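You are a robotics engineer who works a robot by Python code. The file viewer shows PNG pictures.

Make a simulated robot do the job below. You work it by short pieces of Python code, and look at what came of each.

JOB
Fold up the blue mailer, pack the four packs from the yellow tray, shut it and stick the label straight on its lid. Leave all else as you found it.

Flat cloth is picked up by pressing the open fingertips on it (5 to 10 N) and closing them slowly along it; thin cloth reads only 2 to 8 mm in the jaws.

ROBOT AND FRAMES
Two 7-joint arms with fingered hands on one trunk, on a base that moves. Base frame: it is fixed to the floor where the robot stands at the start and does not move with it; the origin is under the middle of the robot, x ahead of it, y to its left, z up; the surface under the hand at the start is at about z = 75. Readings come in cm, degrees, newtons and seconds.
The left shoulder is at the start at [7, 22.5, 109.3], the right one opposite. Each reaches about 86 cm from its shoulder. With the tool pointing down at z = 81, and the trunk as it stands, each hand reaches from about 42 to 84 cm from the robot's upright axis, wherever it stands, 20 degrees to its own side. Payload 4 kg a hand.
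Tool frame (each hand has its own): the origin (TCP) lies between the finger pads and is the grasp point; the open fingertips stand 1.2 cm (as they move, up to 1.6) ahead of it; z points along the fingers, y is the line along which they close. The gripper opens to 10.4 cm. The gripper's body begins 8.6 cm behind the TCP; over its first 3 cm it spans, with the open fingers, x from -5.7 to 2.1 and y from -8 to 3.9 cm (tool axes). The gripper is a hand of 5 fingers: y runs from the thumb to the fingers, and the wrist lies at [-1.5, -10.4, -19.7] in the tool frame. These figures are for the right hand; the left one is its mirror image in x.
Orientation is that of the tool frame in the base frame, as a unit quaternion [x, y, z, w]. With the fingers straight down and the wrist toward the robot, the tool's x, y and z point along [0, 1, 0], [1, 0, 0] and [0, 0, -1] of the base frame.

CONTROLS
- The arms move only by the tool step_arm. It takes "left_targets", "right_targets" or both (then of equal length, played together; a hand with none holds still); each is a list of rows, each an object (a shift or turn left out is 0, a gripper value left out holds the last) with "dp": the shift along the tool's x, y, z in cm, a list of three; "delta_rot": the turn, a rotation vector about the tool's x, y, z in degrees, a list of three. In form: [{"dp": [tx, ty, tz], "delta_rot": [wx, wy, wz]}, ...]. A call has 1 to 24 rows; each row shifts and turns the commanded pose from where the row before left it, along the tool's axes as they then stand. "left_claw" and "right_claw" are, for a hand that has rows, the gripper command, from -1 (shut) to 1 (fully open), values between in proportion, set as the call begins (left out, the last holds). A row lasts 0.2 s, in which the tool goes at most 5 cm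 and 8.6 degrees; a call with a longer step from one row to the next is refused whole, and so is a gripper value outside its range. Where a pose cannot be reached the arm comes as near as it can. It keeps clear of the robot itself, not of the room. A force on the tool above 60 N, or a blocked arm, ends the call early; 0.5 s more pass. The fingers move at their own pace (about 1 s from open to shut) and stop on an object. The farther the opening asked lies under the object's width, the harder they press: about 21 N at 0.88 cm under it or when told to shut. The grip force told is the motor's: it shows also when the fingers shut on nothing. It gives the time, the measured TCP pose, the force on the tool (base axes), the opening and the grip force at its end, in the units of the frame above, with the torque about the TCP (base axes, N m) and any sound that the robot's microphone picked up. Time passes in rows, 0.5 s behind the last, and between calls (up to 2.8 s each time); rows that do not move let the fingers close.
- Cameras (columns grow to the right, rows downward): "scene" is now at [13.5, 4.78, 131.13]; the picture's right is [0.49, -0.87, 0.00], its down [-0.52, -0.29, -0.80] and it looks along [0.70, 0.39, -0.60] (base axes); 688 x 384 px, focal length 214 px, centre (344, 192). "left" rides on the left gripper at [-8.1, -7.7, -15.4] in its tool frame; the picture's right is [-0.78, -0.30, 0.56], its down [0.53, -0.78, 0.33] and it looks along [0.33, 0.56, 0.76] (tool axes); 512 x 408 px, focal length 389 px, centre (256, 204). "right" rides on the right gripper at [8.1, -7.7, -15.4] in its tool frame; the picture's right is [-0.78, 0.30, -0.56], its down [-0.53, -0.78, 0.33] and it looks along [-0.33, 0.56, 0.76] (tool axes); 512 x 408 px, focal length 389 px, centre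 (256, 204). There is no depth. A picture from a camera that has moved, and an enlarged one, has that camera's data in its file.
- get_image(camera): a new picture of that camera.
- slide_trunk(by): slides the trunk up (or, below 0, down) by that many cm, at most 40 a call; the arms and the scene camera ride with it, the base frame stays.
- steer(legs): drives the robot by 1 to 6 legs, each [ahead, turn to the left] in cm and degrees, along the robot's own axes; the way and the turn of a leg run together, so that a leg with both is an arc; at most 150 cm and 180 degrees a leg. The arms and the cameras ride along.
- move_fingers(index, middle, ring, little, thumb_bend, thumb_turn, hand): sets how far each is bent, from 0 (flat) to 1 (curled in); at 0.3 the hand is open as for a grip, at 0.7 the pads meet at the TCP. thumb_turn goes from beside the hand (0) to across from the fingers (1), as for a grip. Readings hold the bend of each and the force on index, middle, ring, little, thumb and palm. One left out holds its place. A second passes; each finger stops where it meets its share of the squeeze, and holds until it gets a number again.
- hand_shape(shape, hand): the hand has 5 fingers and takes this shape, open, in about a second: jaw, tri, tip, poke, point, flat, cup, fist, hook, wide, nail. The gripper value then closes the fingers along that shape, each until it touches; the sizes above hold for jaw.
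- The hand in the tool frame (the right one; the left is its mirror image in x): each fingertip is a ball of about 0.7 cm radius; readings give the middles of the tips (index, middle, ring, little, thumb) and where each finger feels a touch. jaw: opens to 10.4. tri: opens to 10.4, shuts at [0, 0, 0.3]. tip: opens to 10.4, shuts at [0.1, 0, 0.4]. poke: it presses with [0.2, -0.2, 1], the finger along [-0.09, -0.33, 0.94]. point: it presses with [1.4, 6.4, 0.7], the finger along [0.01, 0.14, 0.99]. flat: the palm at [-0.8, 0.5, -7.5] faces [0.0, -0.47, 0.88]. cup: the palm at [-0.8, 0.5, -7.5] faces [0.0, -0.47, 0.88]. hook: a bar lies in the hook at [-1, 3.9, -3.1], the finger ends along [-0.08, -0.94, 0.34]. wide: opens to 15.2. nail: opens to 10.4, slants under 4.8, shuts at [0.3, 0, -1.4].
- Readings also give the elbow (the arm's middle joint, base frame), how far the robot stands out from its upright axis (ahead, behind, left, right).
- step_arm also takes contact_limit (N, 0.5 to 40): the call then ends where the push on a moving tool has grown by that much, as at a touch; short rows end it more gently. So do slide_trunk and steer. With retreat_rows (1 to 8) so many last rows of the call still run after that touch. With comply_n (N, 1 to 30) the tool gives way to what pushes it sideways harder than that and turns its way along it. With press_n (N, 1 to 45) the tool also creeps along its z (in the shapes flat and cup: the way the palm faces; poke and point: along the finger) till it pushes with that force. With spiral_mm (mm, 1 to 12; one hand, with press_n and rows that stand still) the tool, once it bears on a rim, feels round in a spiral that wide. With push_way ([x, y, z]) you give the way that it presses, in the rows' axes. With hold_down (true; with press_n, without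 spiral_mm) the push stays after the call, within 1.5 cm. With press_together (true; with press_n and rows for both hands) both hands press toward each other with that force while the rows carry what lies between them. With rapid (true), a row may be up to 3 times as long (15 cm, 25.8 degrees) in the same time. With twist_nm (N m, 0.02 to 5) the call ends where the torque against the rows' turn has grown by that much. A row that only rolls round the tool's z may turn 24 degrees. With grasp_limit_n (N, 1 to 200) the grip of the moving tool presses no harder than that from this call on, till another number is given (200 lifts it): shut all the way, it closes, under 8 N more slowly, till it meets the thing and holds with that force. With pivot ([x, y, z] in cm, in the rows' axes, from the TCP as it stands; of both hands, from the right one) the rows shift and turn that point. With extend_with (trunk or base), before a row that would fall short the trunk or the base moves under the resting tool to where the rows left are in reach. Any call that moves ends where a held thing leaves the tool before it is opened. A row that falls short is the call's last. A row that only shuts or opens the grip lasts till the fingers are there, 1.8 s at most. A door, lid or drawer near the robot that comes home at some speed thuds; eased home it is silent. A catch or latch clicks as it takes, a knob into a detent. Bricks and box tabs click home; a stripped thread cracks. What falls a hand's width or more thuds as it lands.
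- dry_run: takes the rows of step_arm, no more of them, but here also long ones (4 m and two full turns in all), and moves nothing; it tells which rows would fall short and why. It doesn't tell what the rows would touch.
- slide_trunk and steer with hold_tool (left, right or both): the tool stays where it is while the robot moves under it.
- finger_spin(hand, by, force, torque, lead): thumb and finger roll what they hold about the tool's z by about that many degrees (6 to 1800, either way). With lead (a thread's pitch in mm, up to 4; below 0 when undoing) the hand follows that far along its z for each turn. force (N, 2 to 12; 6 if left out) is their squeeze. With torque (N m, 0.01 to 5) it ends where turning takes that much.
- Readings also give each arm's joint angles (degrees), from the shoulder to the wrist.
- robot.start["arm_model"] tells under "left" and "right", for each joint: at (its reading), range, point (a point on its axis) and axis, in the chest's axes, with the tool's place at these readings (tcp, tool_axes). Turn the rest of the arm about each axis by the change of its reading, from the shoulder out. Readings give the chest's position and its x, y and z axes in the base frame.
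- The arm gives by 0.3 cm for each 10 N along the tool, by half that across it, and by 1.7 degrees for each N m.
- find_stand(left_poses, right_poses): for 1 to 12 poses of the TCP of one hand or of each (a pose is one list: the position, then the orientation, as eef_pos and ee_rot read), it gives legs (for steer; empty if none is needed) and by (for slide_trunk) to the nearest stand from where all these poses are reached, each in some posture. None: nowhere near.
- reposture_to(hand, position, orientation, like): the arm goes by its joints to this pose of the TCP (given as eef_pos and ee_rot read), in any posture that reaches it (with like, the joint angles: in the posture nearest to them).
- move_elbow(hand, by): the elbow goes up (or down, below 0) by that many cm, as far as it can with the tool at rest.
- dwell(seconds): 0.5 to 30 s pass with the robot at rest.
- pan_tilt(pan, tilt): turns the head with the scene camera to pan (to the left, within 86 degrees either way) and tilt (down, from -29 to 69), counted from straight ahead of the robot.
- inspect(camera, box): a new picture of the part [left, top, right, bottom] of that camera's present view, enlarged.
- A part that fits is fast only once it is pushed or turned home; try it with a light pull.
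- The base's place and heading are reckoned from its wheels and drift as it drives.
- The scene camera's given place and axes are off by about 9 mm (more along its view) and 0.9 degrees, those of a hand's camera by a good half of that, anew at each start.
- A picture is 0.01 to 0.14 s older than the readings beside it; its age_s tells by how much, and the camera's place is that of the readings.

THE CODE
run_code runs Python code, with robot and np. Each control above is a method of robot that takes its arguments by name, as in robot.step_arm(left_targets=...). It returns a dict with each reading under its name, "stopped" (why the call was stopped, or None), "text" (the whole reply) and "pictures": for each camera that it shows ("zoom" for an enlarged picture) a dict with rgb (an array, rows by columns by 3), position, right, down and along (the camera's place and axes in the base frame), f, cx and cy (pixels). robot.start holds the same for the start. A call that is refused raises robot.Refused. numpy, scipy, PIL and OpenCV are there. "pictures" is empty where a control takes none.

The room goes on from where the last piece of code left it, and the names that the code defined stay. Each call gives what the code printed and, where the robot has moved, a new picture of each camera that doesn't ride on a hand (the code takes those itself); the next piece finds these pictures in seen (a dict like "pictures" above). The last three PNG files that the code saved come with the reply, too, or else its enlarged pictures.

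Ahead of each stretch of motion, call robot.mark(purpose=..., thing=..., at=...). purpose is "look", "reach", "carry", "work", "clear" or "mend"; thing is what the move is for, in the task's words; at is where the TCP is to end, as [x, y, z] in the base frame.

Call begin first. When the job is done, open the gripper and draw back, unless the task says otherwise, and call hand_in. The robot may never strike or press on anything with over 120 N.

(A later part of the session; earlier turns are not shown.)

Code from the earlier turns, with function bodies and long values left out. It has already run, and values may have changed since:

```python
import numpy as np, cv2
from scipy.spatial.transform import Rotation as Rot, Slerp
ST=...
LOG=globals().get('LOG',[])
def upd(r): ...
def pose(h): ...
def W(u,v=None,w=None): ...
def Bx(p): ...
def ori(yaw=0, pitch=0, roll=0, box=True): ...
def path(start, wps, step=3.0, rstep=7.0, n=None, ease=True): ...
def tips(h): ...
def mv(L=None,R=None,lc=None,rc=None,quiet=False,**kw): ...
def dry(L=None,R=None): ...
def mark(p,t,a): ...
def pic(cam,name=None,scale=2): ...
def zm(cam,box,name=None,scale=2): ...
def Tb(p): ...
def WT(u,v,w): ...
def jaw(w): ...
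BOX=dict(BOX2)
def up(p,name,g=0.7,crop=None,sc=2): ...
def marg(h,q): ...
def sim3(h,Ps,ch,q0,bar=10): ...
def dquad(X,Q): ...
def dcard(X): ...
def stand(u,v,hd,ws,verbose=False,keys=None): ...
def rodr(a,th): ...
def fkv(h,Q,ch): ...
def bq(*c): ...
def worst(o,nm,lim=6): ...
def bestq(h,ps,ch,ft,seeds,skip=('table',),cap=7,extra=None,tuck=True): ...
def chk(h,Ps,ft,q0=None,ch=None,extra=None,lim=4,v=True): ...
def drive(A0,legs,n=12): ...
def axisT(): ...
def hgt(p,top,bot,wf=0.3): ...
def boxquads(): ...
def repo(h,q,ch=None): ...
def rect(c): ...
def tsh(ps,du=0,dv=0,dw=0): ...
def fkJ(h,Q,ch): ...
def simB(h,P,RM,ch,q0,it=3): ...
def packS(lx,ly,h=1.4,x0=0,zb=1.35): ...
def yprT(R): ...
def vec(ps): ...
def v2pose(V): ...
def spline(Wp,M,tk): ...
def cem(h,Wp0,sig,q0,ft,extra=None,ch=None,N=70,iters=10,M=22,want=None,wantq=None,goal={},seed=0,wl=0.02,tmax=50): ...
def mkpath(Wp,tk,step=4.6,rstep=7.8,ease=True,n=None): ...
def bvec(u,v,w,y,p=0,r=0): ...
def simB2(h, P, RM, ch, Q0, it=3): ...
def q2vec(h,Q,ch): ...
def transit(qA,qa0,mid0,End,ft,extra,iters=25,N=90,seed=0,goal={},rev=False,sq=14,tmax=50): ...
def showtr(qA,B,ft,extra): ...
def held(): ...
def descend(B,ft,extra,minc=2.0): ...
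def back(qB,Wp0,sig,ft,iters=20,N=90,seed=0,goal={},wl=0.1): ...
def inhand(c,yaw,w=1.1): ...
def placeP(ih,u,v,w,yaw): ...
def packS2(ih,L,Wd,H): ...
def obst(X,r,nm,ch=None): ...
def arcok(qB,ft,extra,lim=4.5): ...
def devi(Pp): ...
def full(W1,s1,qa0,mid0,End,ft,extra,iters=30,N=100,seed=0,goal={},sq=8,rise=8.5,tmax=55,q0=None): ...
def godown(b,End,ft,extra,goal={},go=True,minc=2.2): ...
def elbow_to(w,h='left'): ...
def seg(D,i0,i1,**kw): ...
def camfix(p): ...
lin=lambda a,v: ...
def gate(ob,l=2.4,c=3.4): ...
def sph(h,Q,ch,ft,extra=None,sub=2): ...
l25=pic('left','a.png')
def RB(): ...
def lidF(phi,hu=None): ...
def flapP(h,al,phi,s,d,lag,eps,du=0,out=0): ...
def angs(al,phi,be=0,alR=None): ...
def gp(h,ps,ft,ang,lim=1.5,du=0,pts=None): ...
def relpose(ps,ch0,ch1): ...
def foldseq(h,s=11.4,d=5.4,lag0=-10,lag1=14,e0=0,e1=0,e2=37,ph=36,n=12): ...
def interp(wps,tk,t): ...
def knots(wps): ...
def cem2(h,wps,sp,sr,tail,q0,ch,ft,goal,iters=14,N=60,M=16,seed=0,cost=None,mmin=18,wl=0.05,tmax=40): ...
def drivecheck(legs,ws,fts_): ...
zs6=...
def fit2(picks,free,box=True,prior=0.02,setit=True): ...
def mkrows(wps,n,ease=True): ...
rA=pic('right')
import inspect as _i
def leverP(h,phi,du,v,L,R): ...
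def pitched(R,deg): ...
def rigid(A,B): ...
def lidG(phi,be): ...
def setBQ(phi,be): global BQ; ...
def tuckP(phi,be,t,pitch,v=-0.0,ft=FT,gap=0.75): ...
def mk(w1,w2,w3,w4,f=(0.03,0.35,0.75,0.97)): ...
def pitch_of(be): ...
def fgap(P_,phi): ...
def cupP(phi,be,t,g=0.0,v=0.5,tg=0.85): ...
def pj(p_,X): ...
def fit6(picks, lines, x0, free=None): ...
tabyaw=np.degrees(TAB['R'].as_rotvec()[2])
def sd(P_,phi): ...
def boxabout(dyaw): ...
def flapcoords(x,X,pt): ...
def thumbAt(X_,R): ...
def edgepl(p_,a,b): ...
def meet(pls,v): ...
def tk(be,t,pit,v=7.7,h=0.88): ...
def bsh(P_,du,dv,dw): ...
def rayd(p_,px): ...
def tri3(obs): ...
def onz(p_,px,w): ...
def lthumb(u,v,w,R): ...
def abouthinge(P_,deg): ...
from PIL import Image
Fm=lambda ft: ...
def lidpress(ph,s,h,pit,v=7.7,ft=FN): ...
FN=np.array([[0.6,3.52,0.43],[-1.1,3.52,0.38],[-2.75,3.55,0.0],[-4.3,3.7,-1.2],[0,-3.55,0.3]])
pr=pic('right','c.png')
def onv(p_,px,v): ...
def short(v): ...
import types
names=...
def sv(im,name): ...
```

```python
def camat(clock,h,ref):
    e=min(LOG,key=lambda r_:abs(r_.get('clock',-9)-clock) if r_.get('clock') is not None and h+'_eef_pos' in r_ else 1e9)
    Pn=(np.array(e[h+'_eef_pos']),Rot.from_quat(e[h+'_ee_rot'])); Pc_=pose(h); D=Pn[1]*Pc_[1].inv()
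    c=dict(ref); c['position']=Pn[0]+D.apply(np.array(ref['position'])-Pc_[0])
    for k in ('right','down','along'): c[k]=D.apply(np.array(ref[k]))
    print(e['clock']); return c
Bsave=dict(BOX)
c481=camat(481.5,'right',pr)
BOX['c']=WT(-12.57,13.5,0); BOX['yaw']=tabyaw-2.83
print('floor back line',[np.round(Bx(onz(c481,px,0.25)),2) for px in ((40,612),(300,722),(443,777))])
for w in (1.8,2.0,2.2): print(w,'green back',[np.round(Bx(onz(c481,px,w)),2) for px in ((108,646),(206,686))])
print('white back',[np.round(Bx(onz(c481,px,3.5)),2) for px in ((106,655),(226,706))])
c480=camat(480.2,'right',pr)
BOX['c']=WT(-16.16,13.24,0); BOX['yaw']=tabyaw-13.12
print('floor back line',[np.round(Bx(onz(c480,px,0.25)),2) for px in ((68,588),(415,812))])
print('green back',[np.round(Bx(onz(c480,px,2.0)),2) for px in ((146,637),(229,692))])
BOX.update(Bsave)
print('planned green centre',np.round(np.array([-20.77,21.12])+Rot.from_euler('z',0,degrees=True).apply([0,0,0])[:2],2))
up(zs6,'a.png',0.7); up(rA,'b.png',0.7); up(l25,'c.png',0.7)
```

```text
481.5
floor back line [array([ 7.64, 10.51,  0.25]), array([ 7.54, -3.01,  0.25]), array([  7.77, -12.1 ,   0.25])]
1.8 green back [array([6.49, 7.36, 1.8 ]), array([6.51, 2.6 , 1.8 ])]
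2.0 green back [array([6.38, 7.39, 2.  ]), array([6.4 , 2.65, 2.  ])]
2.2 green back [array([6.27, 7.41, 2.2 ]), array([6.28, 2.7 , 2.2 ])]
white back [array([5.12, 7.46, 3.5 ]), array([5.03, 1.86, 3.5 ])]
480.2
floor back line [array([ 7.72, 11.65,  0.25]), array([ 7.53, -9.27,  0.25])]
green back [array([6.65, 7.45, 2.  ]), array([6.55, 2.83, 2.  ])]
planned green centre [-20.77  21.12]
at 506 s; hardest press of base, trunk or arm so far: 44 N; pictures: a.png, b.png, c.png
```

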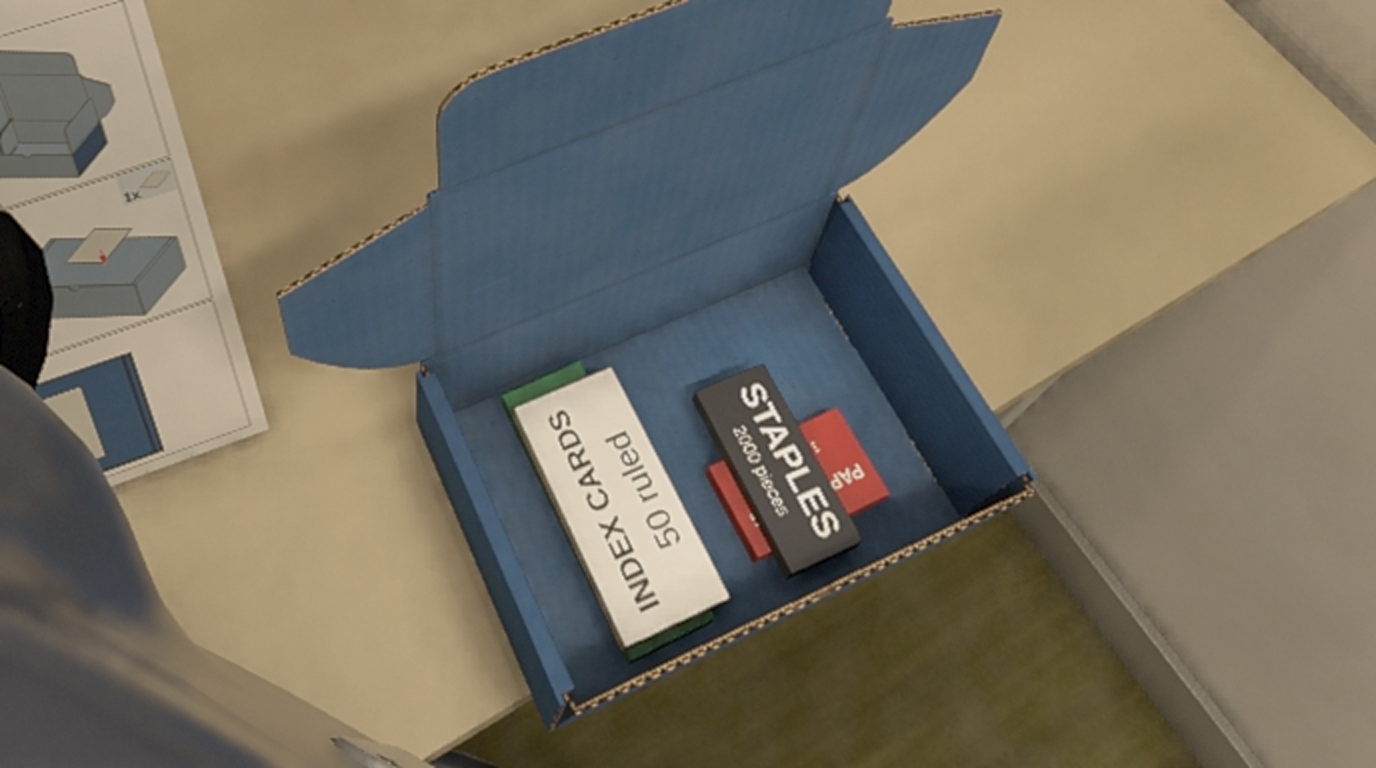

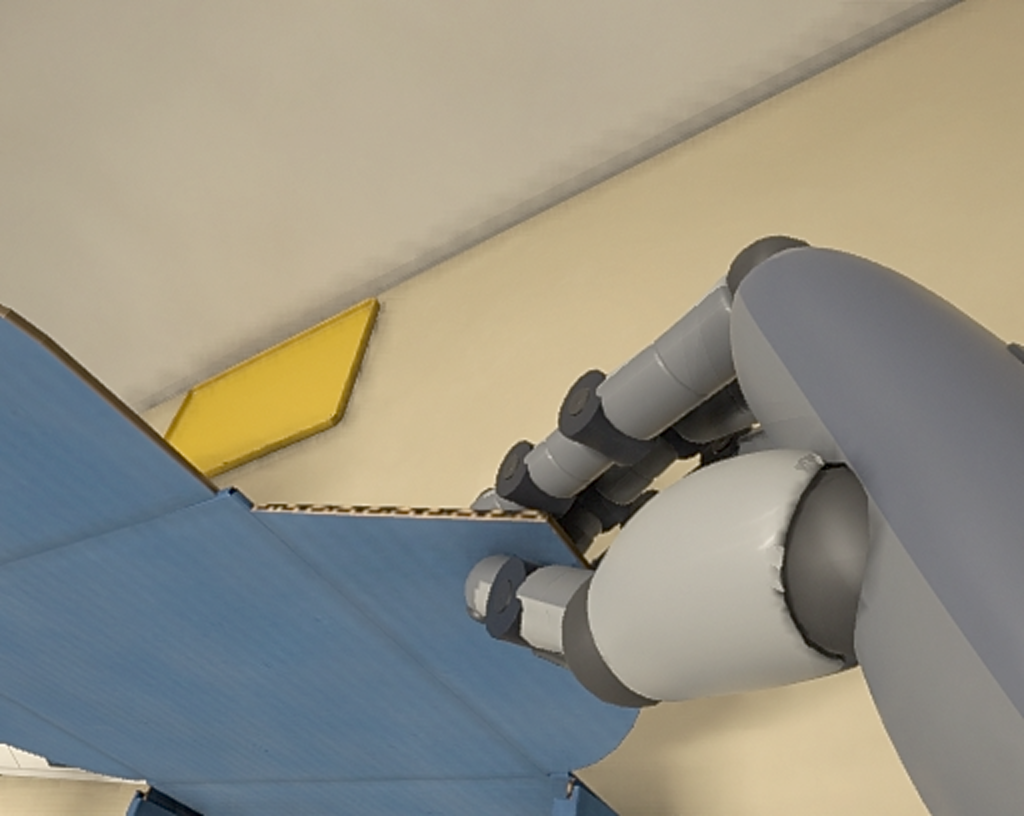

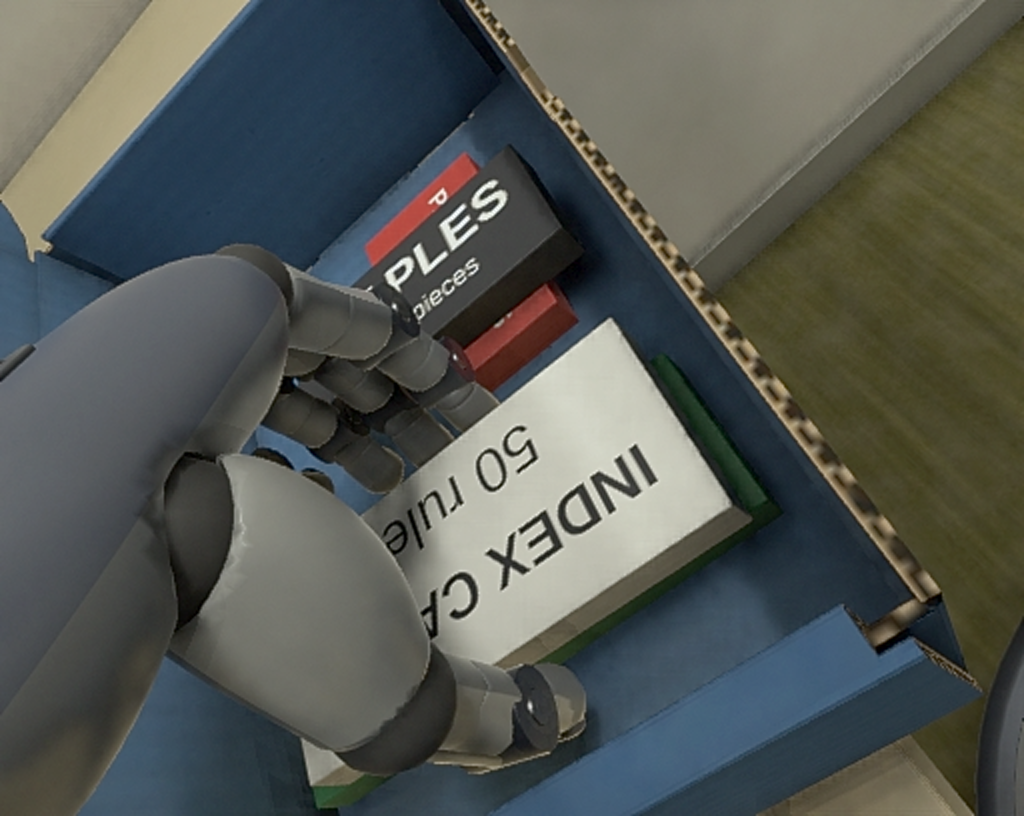

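```python
P0=pose('right'); dn=P0[1].inv().apply([0,0,-1])
T1=bsh(P0,0.35,0,-0.3)
mark('work','lid of the blue mailer, pressed home',bsh(P0,0.3,0,-0.9)[0])
r=mv(R=[T1]*5,press_n=20,push_way=[float(a) for a in dn])
P1=pose('right'); print([np.round(Bx(P1[0]+P1[1].apply(t)),2) for t in ST['right_touch'] if t])
pr=pic('right','c.png'); zs=zm('scene',[305,155,405,220],'b.png')
```

```text
clock: 507.5 | left_mean force: [0.11, -0.11, 0.2] | right_mean force: [3.9, -2.18, 18.18] | right_touch: [-, [-0.98, 3.24, 1.1], -, -, -] | right joints allow a turn about the tool's z of: [50.0, -150.0] | hardest press of base, trunk or arm so far: 44 N | stops so far: 1  
  right box [-6.92  7.97 10.19] F [ 2.8 -2.5 20.3] M [-0.22, -0.65, -0.11] w 5.49 ff [0.1, 19.6, 0.0, 0.0, 0.0, 0.0] elb [18.85, -2.4, 97.06] q [46.0, 6.6, -63.8, 91.0, 6.1, -89.2, 66.2]
[array([-3.61,  6.99,  9.35])]
at 508 s; hardest press of base, trunk or arm so far: 44 N; pictures: scene, c.png, b.png
```

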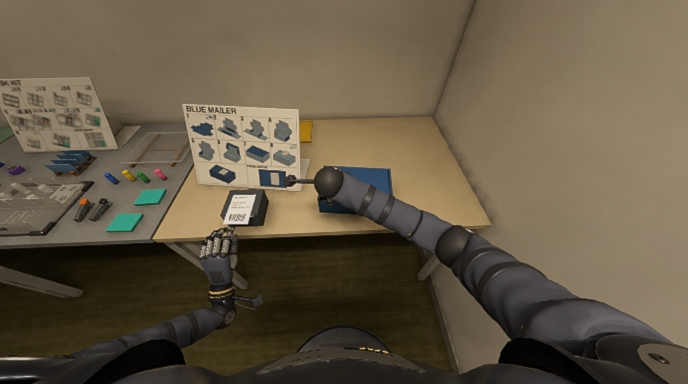

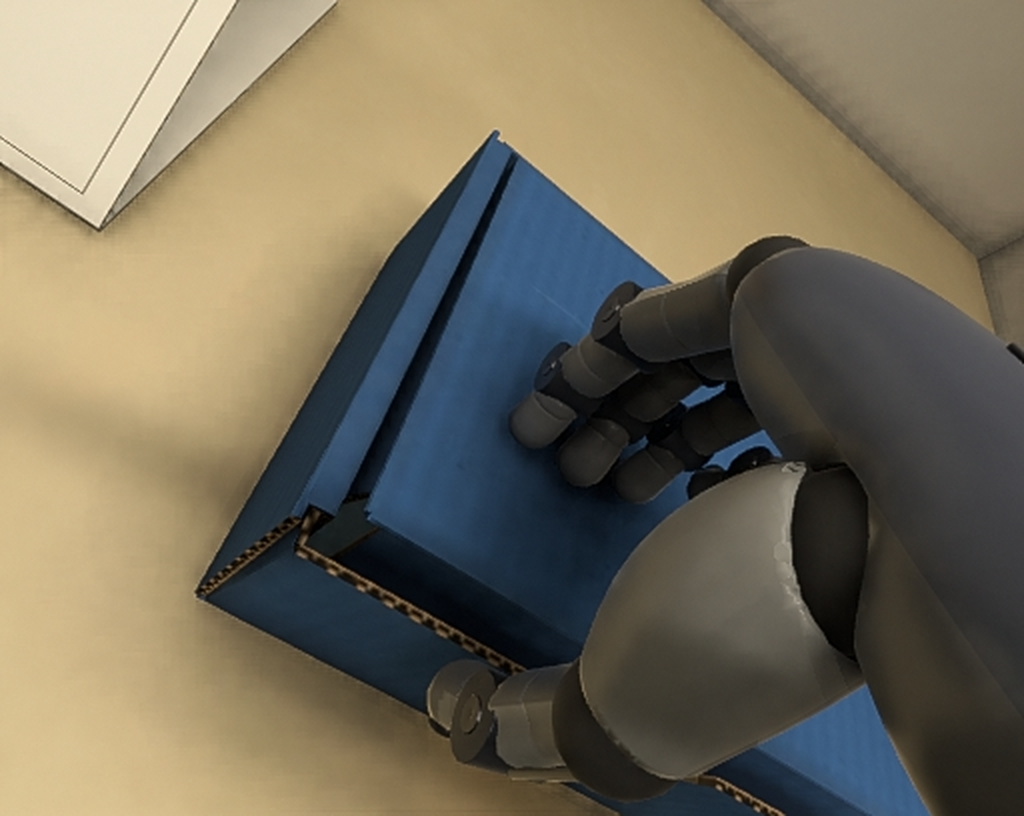

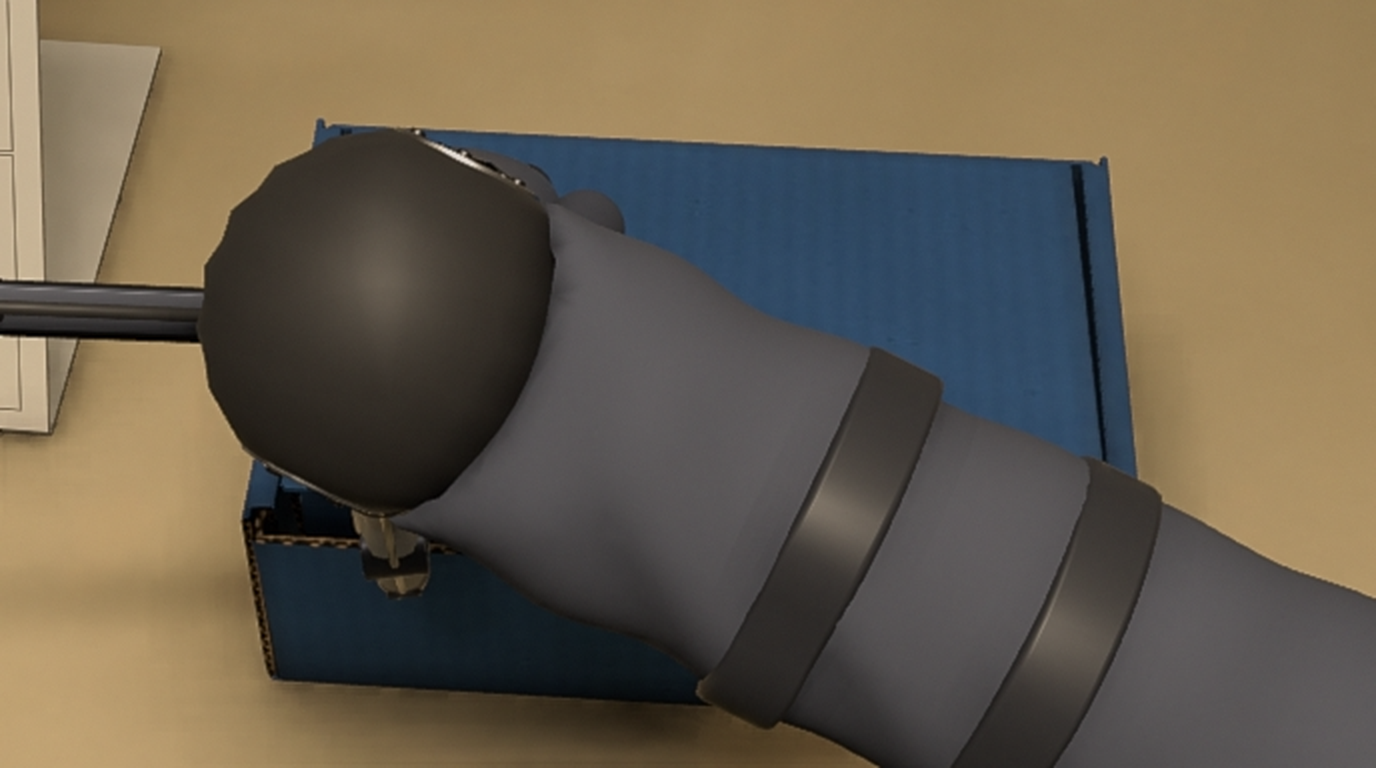

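```python
seen_=set()
for e in LOG:
    for h in ('left','right'):
        b=e.get(h+'_bend')
        if b and (b[5]<0.9 or b[4]<0.25):
            key=(h,e.get(h+'_shape'),tuple(np.round(b,1)))
            if key not in seen_: seen_.add(key); print(e['clock'],key,e[h+'_fingertips'])
print(len(LOG))
FO=jaw(10.4)
def fingAt(u,v,w,pit,ft=FO,yaw=0):
    R=ori(yaw,pit,0); return (W(u,v,w)-R.apply(ft[1]),R)
for pit in (10,0,-10,-20):
    P_=fingAt(14.5,1,6.5,pit); print(pit); Q,ob,nm=chk('right',[pose('right')]+list(path(pose('right'),[bsh(pose('right'),2,-1,4),bsh(P_,-2,0,5),P_])),FO)
print(np.round(Tb(W(-8.3,-12.7,0)),1),np.round(Tb(W(-8.3,12.7,0)),1))
```

```text
183
10
right err 0.0 marg 23 q [53.0, 5.0, -60.0, 58.0, 8.0, -59.0, 58.0] E [-41.0, -5.0, 26.0] | F 3.5(thumb@0) B 3.1(index@10) L 3.1(index@0) lid -0.8(thumb@10) tuck 3.2(thumb@4) flap 2.7(index@0) table 3.8(thumb@10)
0
right err 0.0 marg 23 q [57.0, 2.0, -56.0, 50.0, 19.0, -63.0, 48.0] E [-39.0, -3.0, 28.0] | F 3.5(thumb@0) B 3.7(middle@6) L 3.1(index@0) lid -0.7(thumb@10) tuck 3.7(thumb@4) flap 2.7(index@0)
-10
right err 0.0 marg 19 q [64.0, -4.0, -52.0, 34.0, 28.0, -66.0, 37.0] E [-37.0, 0.0, 32.0] | F 3.5(thumb@0) B 3.6(middle@6) L 3.1(index@0) lid -0.6(thumb@10) flap 2.7(index@0)
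-20
right err 1.1 marg 5 q [75.0, -14.0, -47.0, 7.0, 35.0, -63.0, 25.0] E [-36.0, 5.0, 38.0] | F 3.5(thumb@0) B 3.5(middle@6) L 3.1(index@0) lid 0.9(middle@0) flap 2.7(index@0)
[-20.7   1.5   0. ] [-18.1  26.8   0. ]
at 508 s; hardest press of base, trunk or arm so far: 44 N; pictures: none, as the robot has not moved
```

```python
mark('mend','blue mailer, whose tuck stops 1 cm short',pose('right')[0])
r=robot.move_fingers(hand='right',thumb_turn=0.1,thumb_bend=0.25); upd(r)
print(ST['right_fingertips'],ST['right_bend'],ST['right_finger forces'],ST['right_ft_force'],r['stopped'])
pr=pic('right','c.png')
```

```text
[[0.53, 3.5, 0.42], [-1.08, 3.4, 0.34], [-2.72, 3.62, -0.01], [-4.27, 3.79, -1.14], [3.1, -6.48, -0.37]] [0.48, 0.5, 0.48, 0.48, 0.36, 0.8] [6.0, 12.5, 0.0, 0.1, 0.0, 0.0] [2.4, -2.8, 18.7] None
at 509 s; hardest press of base, trunk or arm so far: 44 N; pictures: scene, c.png
```

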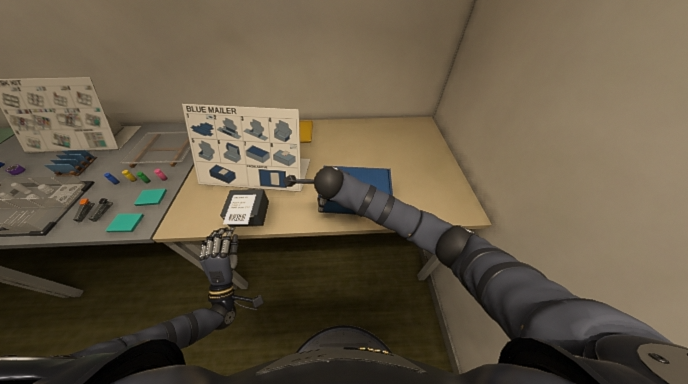

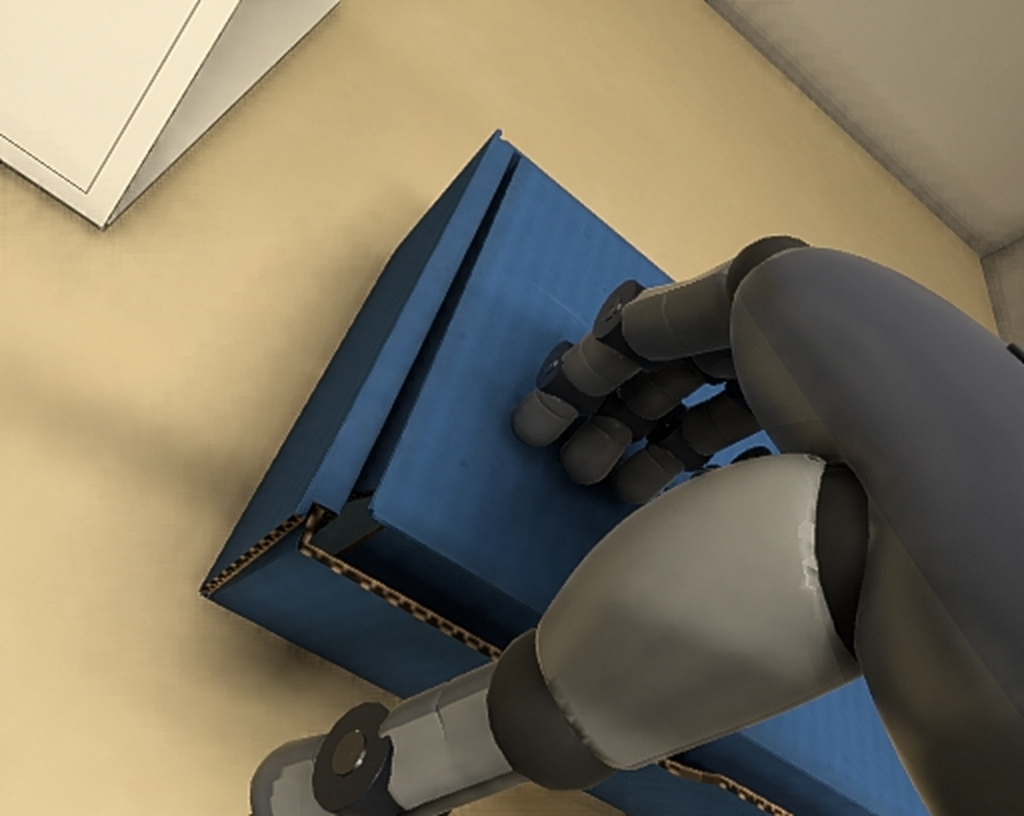

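```python
P0=pose('right'); FT=np.array(ST['right_fingertips'])
HV=fingAt(13.8,1.0,12.6,6,ft=FT)
Rs=list(path(P0,[bsh(P0,0.6,-0.2,2.4),bsh(P0,7,-3,4.2),HV],step=3.2,rstep=6))
print(len(Rs)); Q,ob,nm=chk('right',[P0]+Rs,FN); dry(None,Rs)
mark('mend','blue mailer, to jog the packs back from the tuck',HV[0])
r=mv(R=Rs)
print(ST['right_fingertips'],ST['right_bend'])
pr=pic('right','c.png'); zs=zm('scene',[305,155,405,220],'b.png')
```

```text
9
right err 0.0 marg 24 q [60.0, 4.0, -56.0, 56.0, 16.0, -66.0, 50.0] E [-38.0, -4.0, 29.0] | F 1.3(thumb@0) B 3.2(thumb@9) L 3.0(index@0) lid 0.4(index@0) tuck 2.1(thumb@0) flap 2.6(index@0)
dry: every row is in reach
clock: 511.2 | right joints allow a turn about the tool's z of: [40.0, -70.0] | hardest press of base, trunk or arm so far: 44 N | stops so far: 1  
  right box [10.28  1.9  11.59] F [-0.   0.3 -0.1] M [0.01, -0.02, 0.0] w 11.43 ff [0.0, 0.1, 0.1, 0.0, 0.0, 0.1] elb [23.46, -0.06, 103.63] q [59.7, 3.1, -54.8, 54.7, 17.0, -66.1, 47.9]
[[0.53, 3.5, 0.42], [-1.05, 3.3, 0.39], [-2.72, 3.62, -0.01], [-4.27, 3.79, -1.14], [9.06, -5.2, -4.07]] [0.49, 0.5, 0.48, 0.48, 0.3, 0.32]
at 511 s; hardest press of base, trunk or arm so far: 44 N; pictures: scene, c.png, b.png
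```

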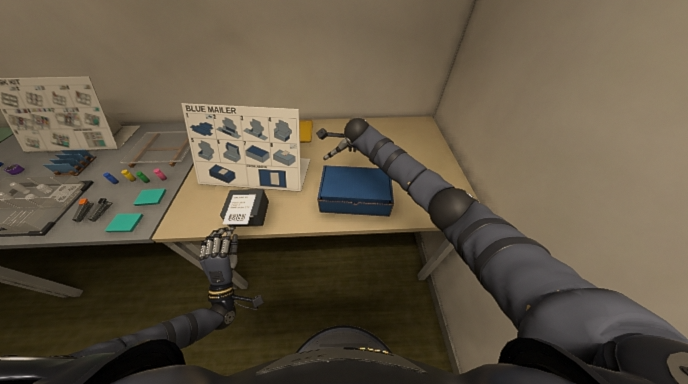

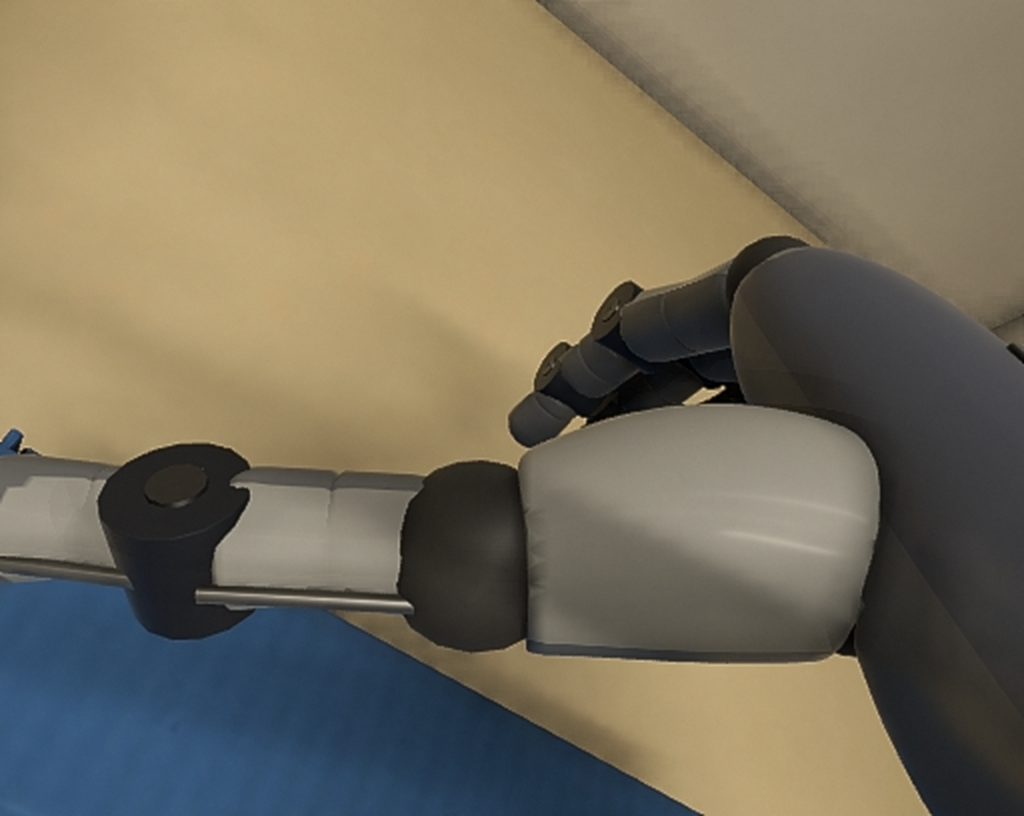

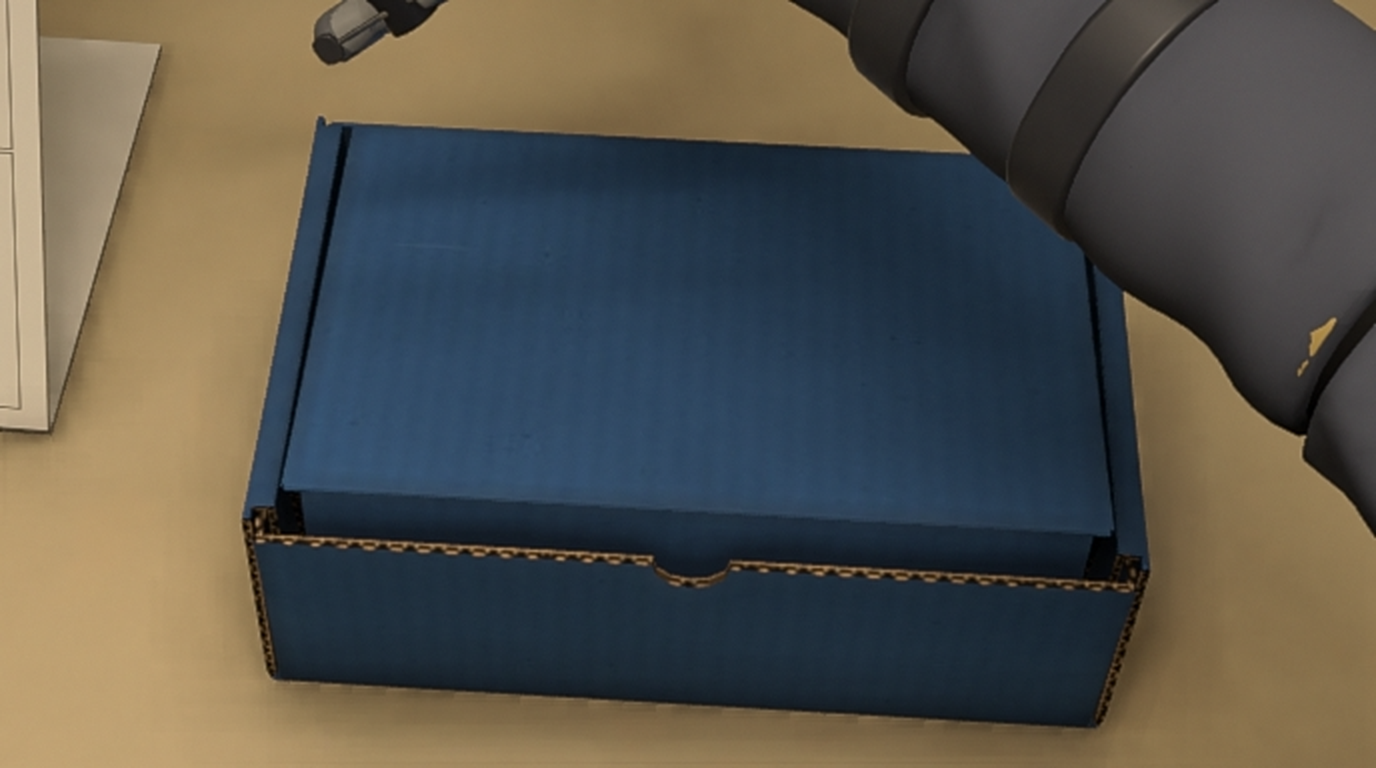

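```python
print([np.round(Bx(onz(zs,px,w)),2) for px,w in (((247,510),8.45),((1147,560),8.45),((274,679),0),((1097,725),0),((320,119),8.45))])
print([np.round(Bx(onz(zs,px,w)),2) for w in (8.6,9.5) for px in ((283,488),(1113,533))])
ZS0=zs
P0=pose('right'); FT=np.array(ST['right_fingertips'])
A0=fingAt(14.0,1.0,6.1,0,ft=FT); A1=fingAt(4.8,1.0,6.1,0,ft=FT)
dn_=list(path(P0,[A0],step=2.2,rstep=4))
for P_ in (A0,A1): print([np.round(Bx(P_[0]+P_[1].apply(t)),1) for t in FT])
rows_=dn_+[A0]+[A1]+[A1]
Q,ob,nm=chk('right',[P0]+dn_+list(path(A0,[A1])),FT); dry(None,dn_+list(path(A0,[A1])))
```

```text
[array([-7.76, 12.62,  8.45]), array([ -8.08, -12.7 ,   8.45]), array([-7.8 , 12.57,  0.  ]), array([ -8.04, -12.71,   0.  ]), array([ 8.33, 12.42,  8.45])]
[array([-7.03, 11.67,  8.6 ]), array([ -7.3, -11.8,   8.6]), array([-7.74, 11.5 ,  9.5 ]), array([ -8.  , -11.59,   9.5 ])]
[array([14.2,  2.6,  6.1]), array([14. ,  1. ,  6.1]), array([14.3, -0.7,  6.5]), array([14.5, -2.2,  7.6]), array([ 5.5, 11.1, 10.6])]
[array([5. , 2.6, 6.1]), array([4.8, 1. , 6.1]), array([ 5.1, -0.7,  6.5]), array([ 5.3, -2.2,  7.6]), array([-3.7, 11.1, 10.6])]
right err 0.0 marg 21 q [49.0, 9.0, -57.0, 74.0, 14.0, -75.0, 55.0] E [-42.0, -7.0, 24.0] | B -0.7(middle@9) L 1.5(thumb@10) lid -0.7(index@9) tuck 3.5(thumb@11) flap 1.1(thumb@11)
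dry: every row is in reach
at 511 s; hardest press of base, trunk or arm so far: 44 N; pictures: scene
```

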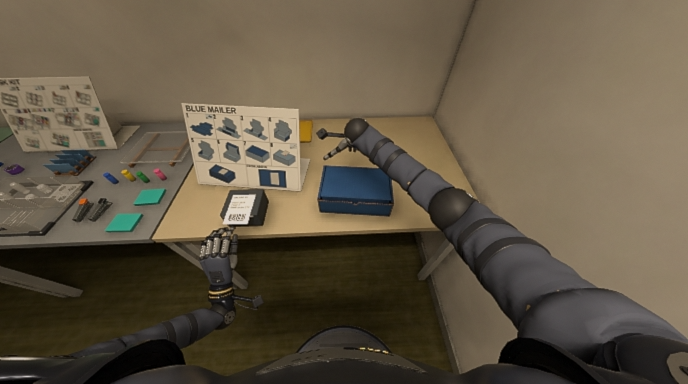

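```python
mark('mend','blue mailer, to jog the packs back from the tuck',A1[0])
r=mv(R=rows_,rapid=True)
print(ST['right_fingertips'],ST['right_bend'],r.get('heard'))
pr=pic('right','c.png'); zs=zm('scene',[305,165,405,230],'b.png')
```

```text
clock: 513.6 | right_touch: [-, [-1.25, 2.67, 0.42], -, -, -] | right joints allow a turn about the tool's z of: [70.0, -100.0] | hardest press of base, trunk or arm so far: 44 N | stops so far: 1  
  right box [1.6  2.45 6.41] F [0.2 1.1 0.1] M [0.03, 0.02, 0.02] w 12.83 ff [0.0, 0.4, 0.0, 0.1, 0.0, 0.1] elb [20.78, -4.1, 99.47] q [51.1, 9.8, -61.4, 73.1, 16.7, -74.3, 57.6]
[[0.53, 3.5, 0.42], [-1.16, 3.37, 0.44], [-2.72, 3.62, -0.01], [-4.27, 3.79, -1.14], [10.5, -3.92, -6.9]] [0.49, 0.5, 0.48, 0.48, 0.29, 0.11] None
at 514 s; hardest press of base, trunk or arm so far: 44 N; pictures: scene, c.png, b.png
```

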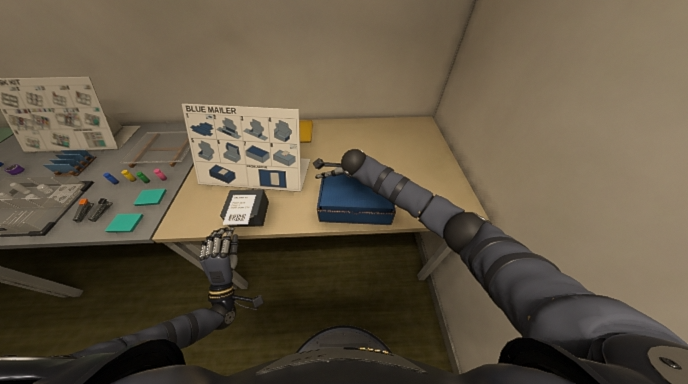

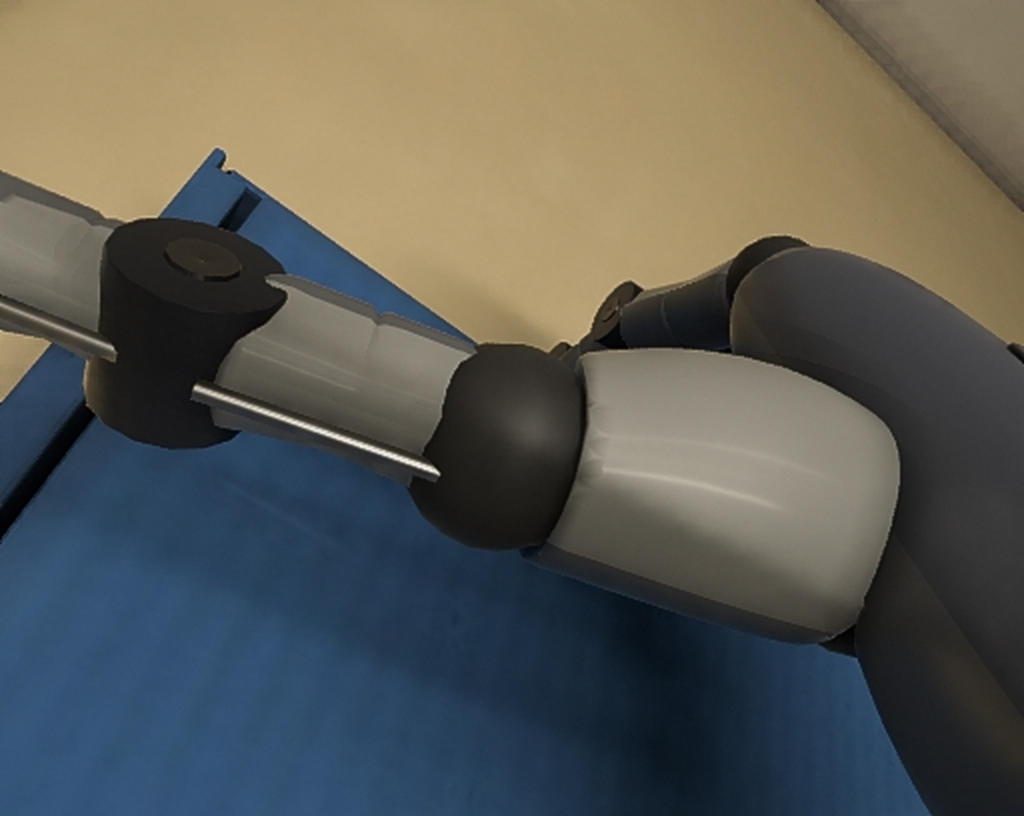

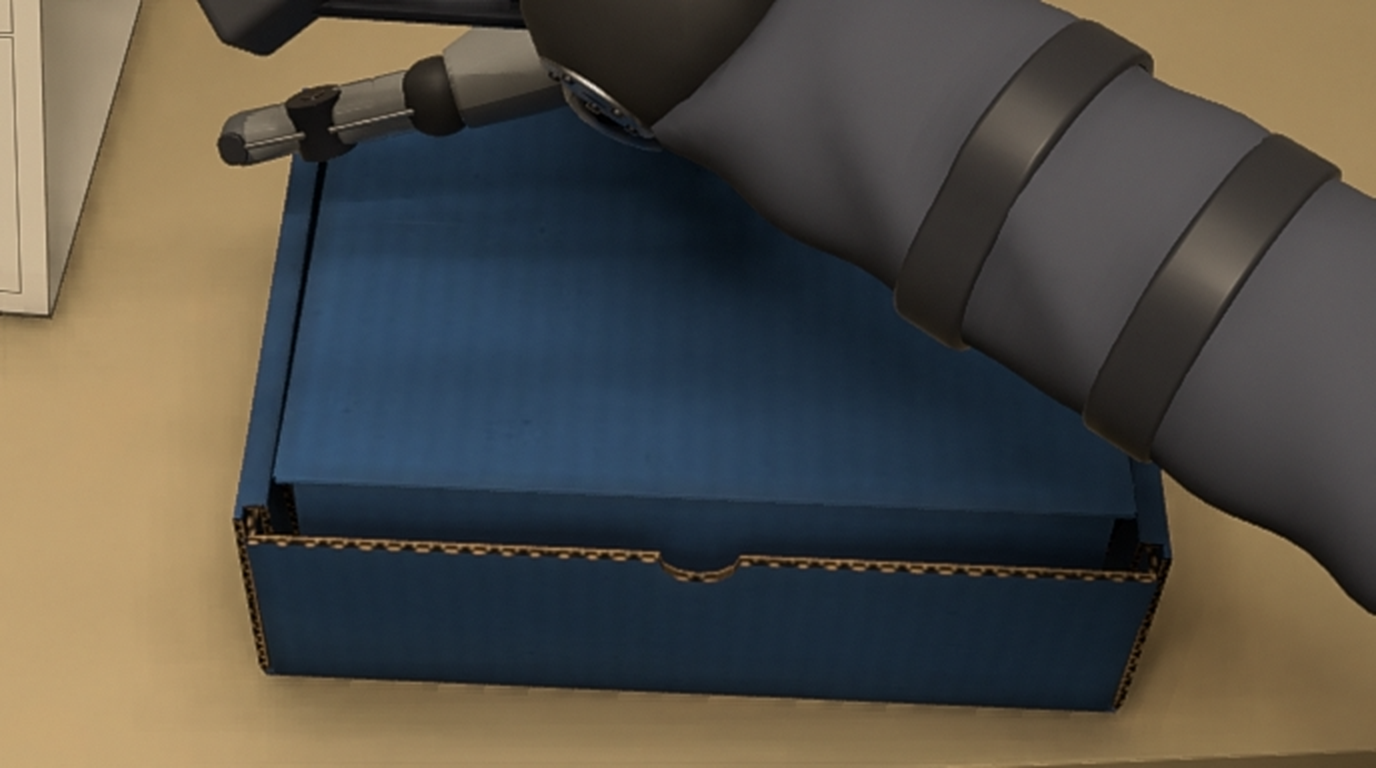

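```python
def regbox(z_,pts):
    A=np.array([a[:2] for px,a in pts]); B=np.array([Tb(onz(z_,px,a[2]))[:2] for px,a in pts])
    th,Rm,t=rigid(A,B); print('c',np.round(t,2),'yaw',round(np.degrees(th),2),'res',np.round(B-(A@Rm.T+t),2).tolist()); return t,np.degrees(th)
t0,y0=regbox(ZS0,[((247,510),(-8.1,12.66,8.45)),((1147,560),(-8.1,-12.66,8.45)),((274,679),(-8.1,12.64,0)),((1097,725),(-8.1,-12.64,0)),((320,119),(8.1,12.62,8.45))])
print('hand-cam fit',Tb(BOX['c']),BOX['yaw']-tabyaw)
t1,y1=regbox(zs,[((236,510),(-8.1,12.66,8.45)),((1170,548),(-8.1,-12.66,8.45)),((267,673),(-8.1,12.64,0)),((1116,711),(-8.1,-12.64,0))])
BOX['c']=WT(t1[0]-0.1,t1[1],0); BOX['yaw']=tabyaw+y1
print('back-left corner by right cam',np.round(Bx(onz(pr,(217,149),8.45)),2))
print([np.round(Bx(onz(zs,px,w)),2) for w in (9.5,9.9) for px in ((274,481),(1138,516))])
P0=pose('right'); FT=np.array(ST['right_fingertips']); print(np.round(Bx(tips('right')[1]),2))
setBQ(85,88)
E0_=fingAt(-3.6,0.5,10.9,4,ft=FT)
Rs=list(path(P0,[bsh(P0,0.9,0,1.8),fingAt(8.6,1,10.6,2,ft=FT),fingAt(3,0.7,11.7,4,ft=FT),E0_],step=3.0,rstep=6))
for P_ in Rs: print(np.round(Bx(P_[0]+P_[1].apply(FT[1])),1),gp('right',P_,FT,angs(89,85,88),lim=1.2))
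dry(None,Rs)
```

```text
c [-11.    13.16] yaw -6.26 res [[0.05, 0.0], [-0.02, 0.01], [0.01, -0.02], [0.02, -0.01], [-0.06, 0.02]]
hand-cam fit [-11.15  13.3    0.  ] -5.700823425060111
c [-14.73  13.38] yaw -5.33 res [[-0.0, 0.07], [0.02, -0.03], [0.01, -0.02], [-0.02, -0.02]]
back-left corner by right cam [ 7.94 12.54  8.45]
[array([-7.73, 11.63,  9.5 ]), array([ -7.71, -11.65,   9.5 ]), array([-8.02, 11.56,  9.9 ]), array([ -8.  , -11.56,   9.9 ])]
[8.65 1.52 5.98]
[9.3 1.5 6.8] B/index:0.4 B/little:0.6 B/middle:0.3 B/ring:0.5 lid/index:0.9 lid/little:0.6 lid/middle:1.0 lid/ring:0.9
[9.4 1.4 8.9] B/index:0.6 B/middle:0.5 B/ring:0.9 lid/index:0.6 lid/middle:0.5 lid/ring:0.9
[ 8.   0.9 10.9] 
[ 5.2  0.8 11.5] 
[ 2.2  0.7 11.7] 
[-0.5  0.6 11.5] 
[-2.6  0.5 11.1] lid/index:1.0 lid/middle:1.0
[-3.6  0.5 10.9] lid/index:0.7 lid/middle:0.7 lid/ring:1.1
dry: every row is in reach
at 514 s; hardest press of base, trunk or arm so far: 44 N; pictures: scene
```

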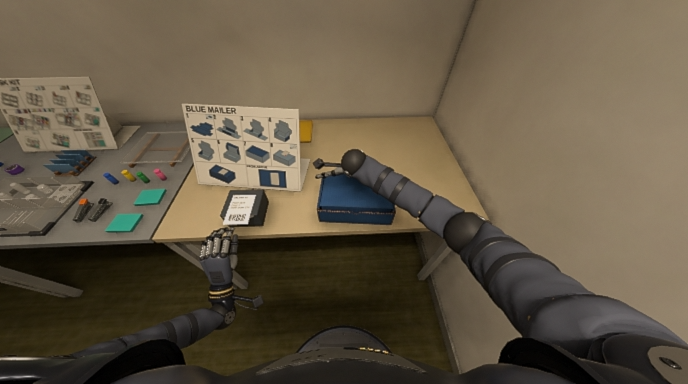

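```python
z=zm('scene',[305,165,405,230],'a.png')
p=pic('scene','b.png')
print(BOX)
print(len(Rs))
import inspect as I
```

```text
{'c': array([44.98, 19.12, 74.89]), 'yaw': np.float64(0.27584831494635065)}
8
at 514 s; hardest press of base, trunk or arm so far: 44 N; pictures: a.png, b.png
```

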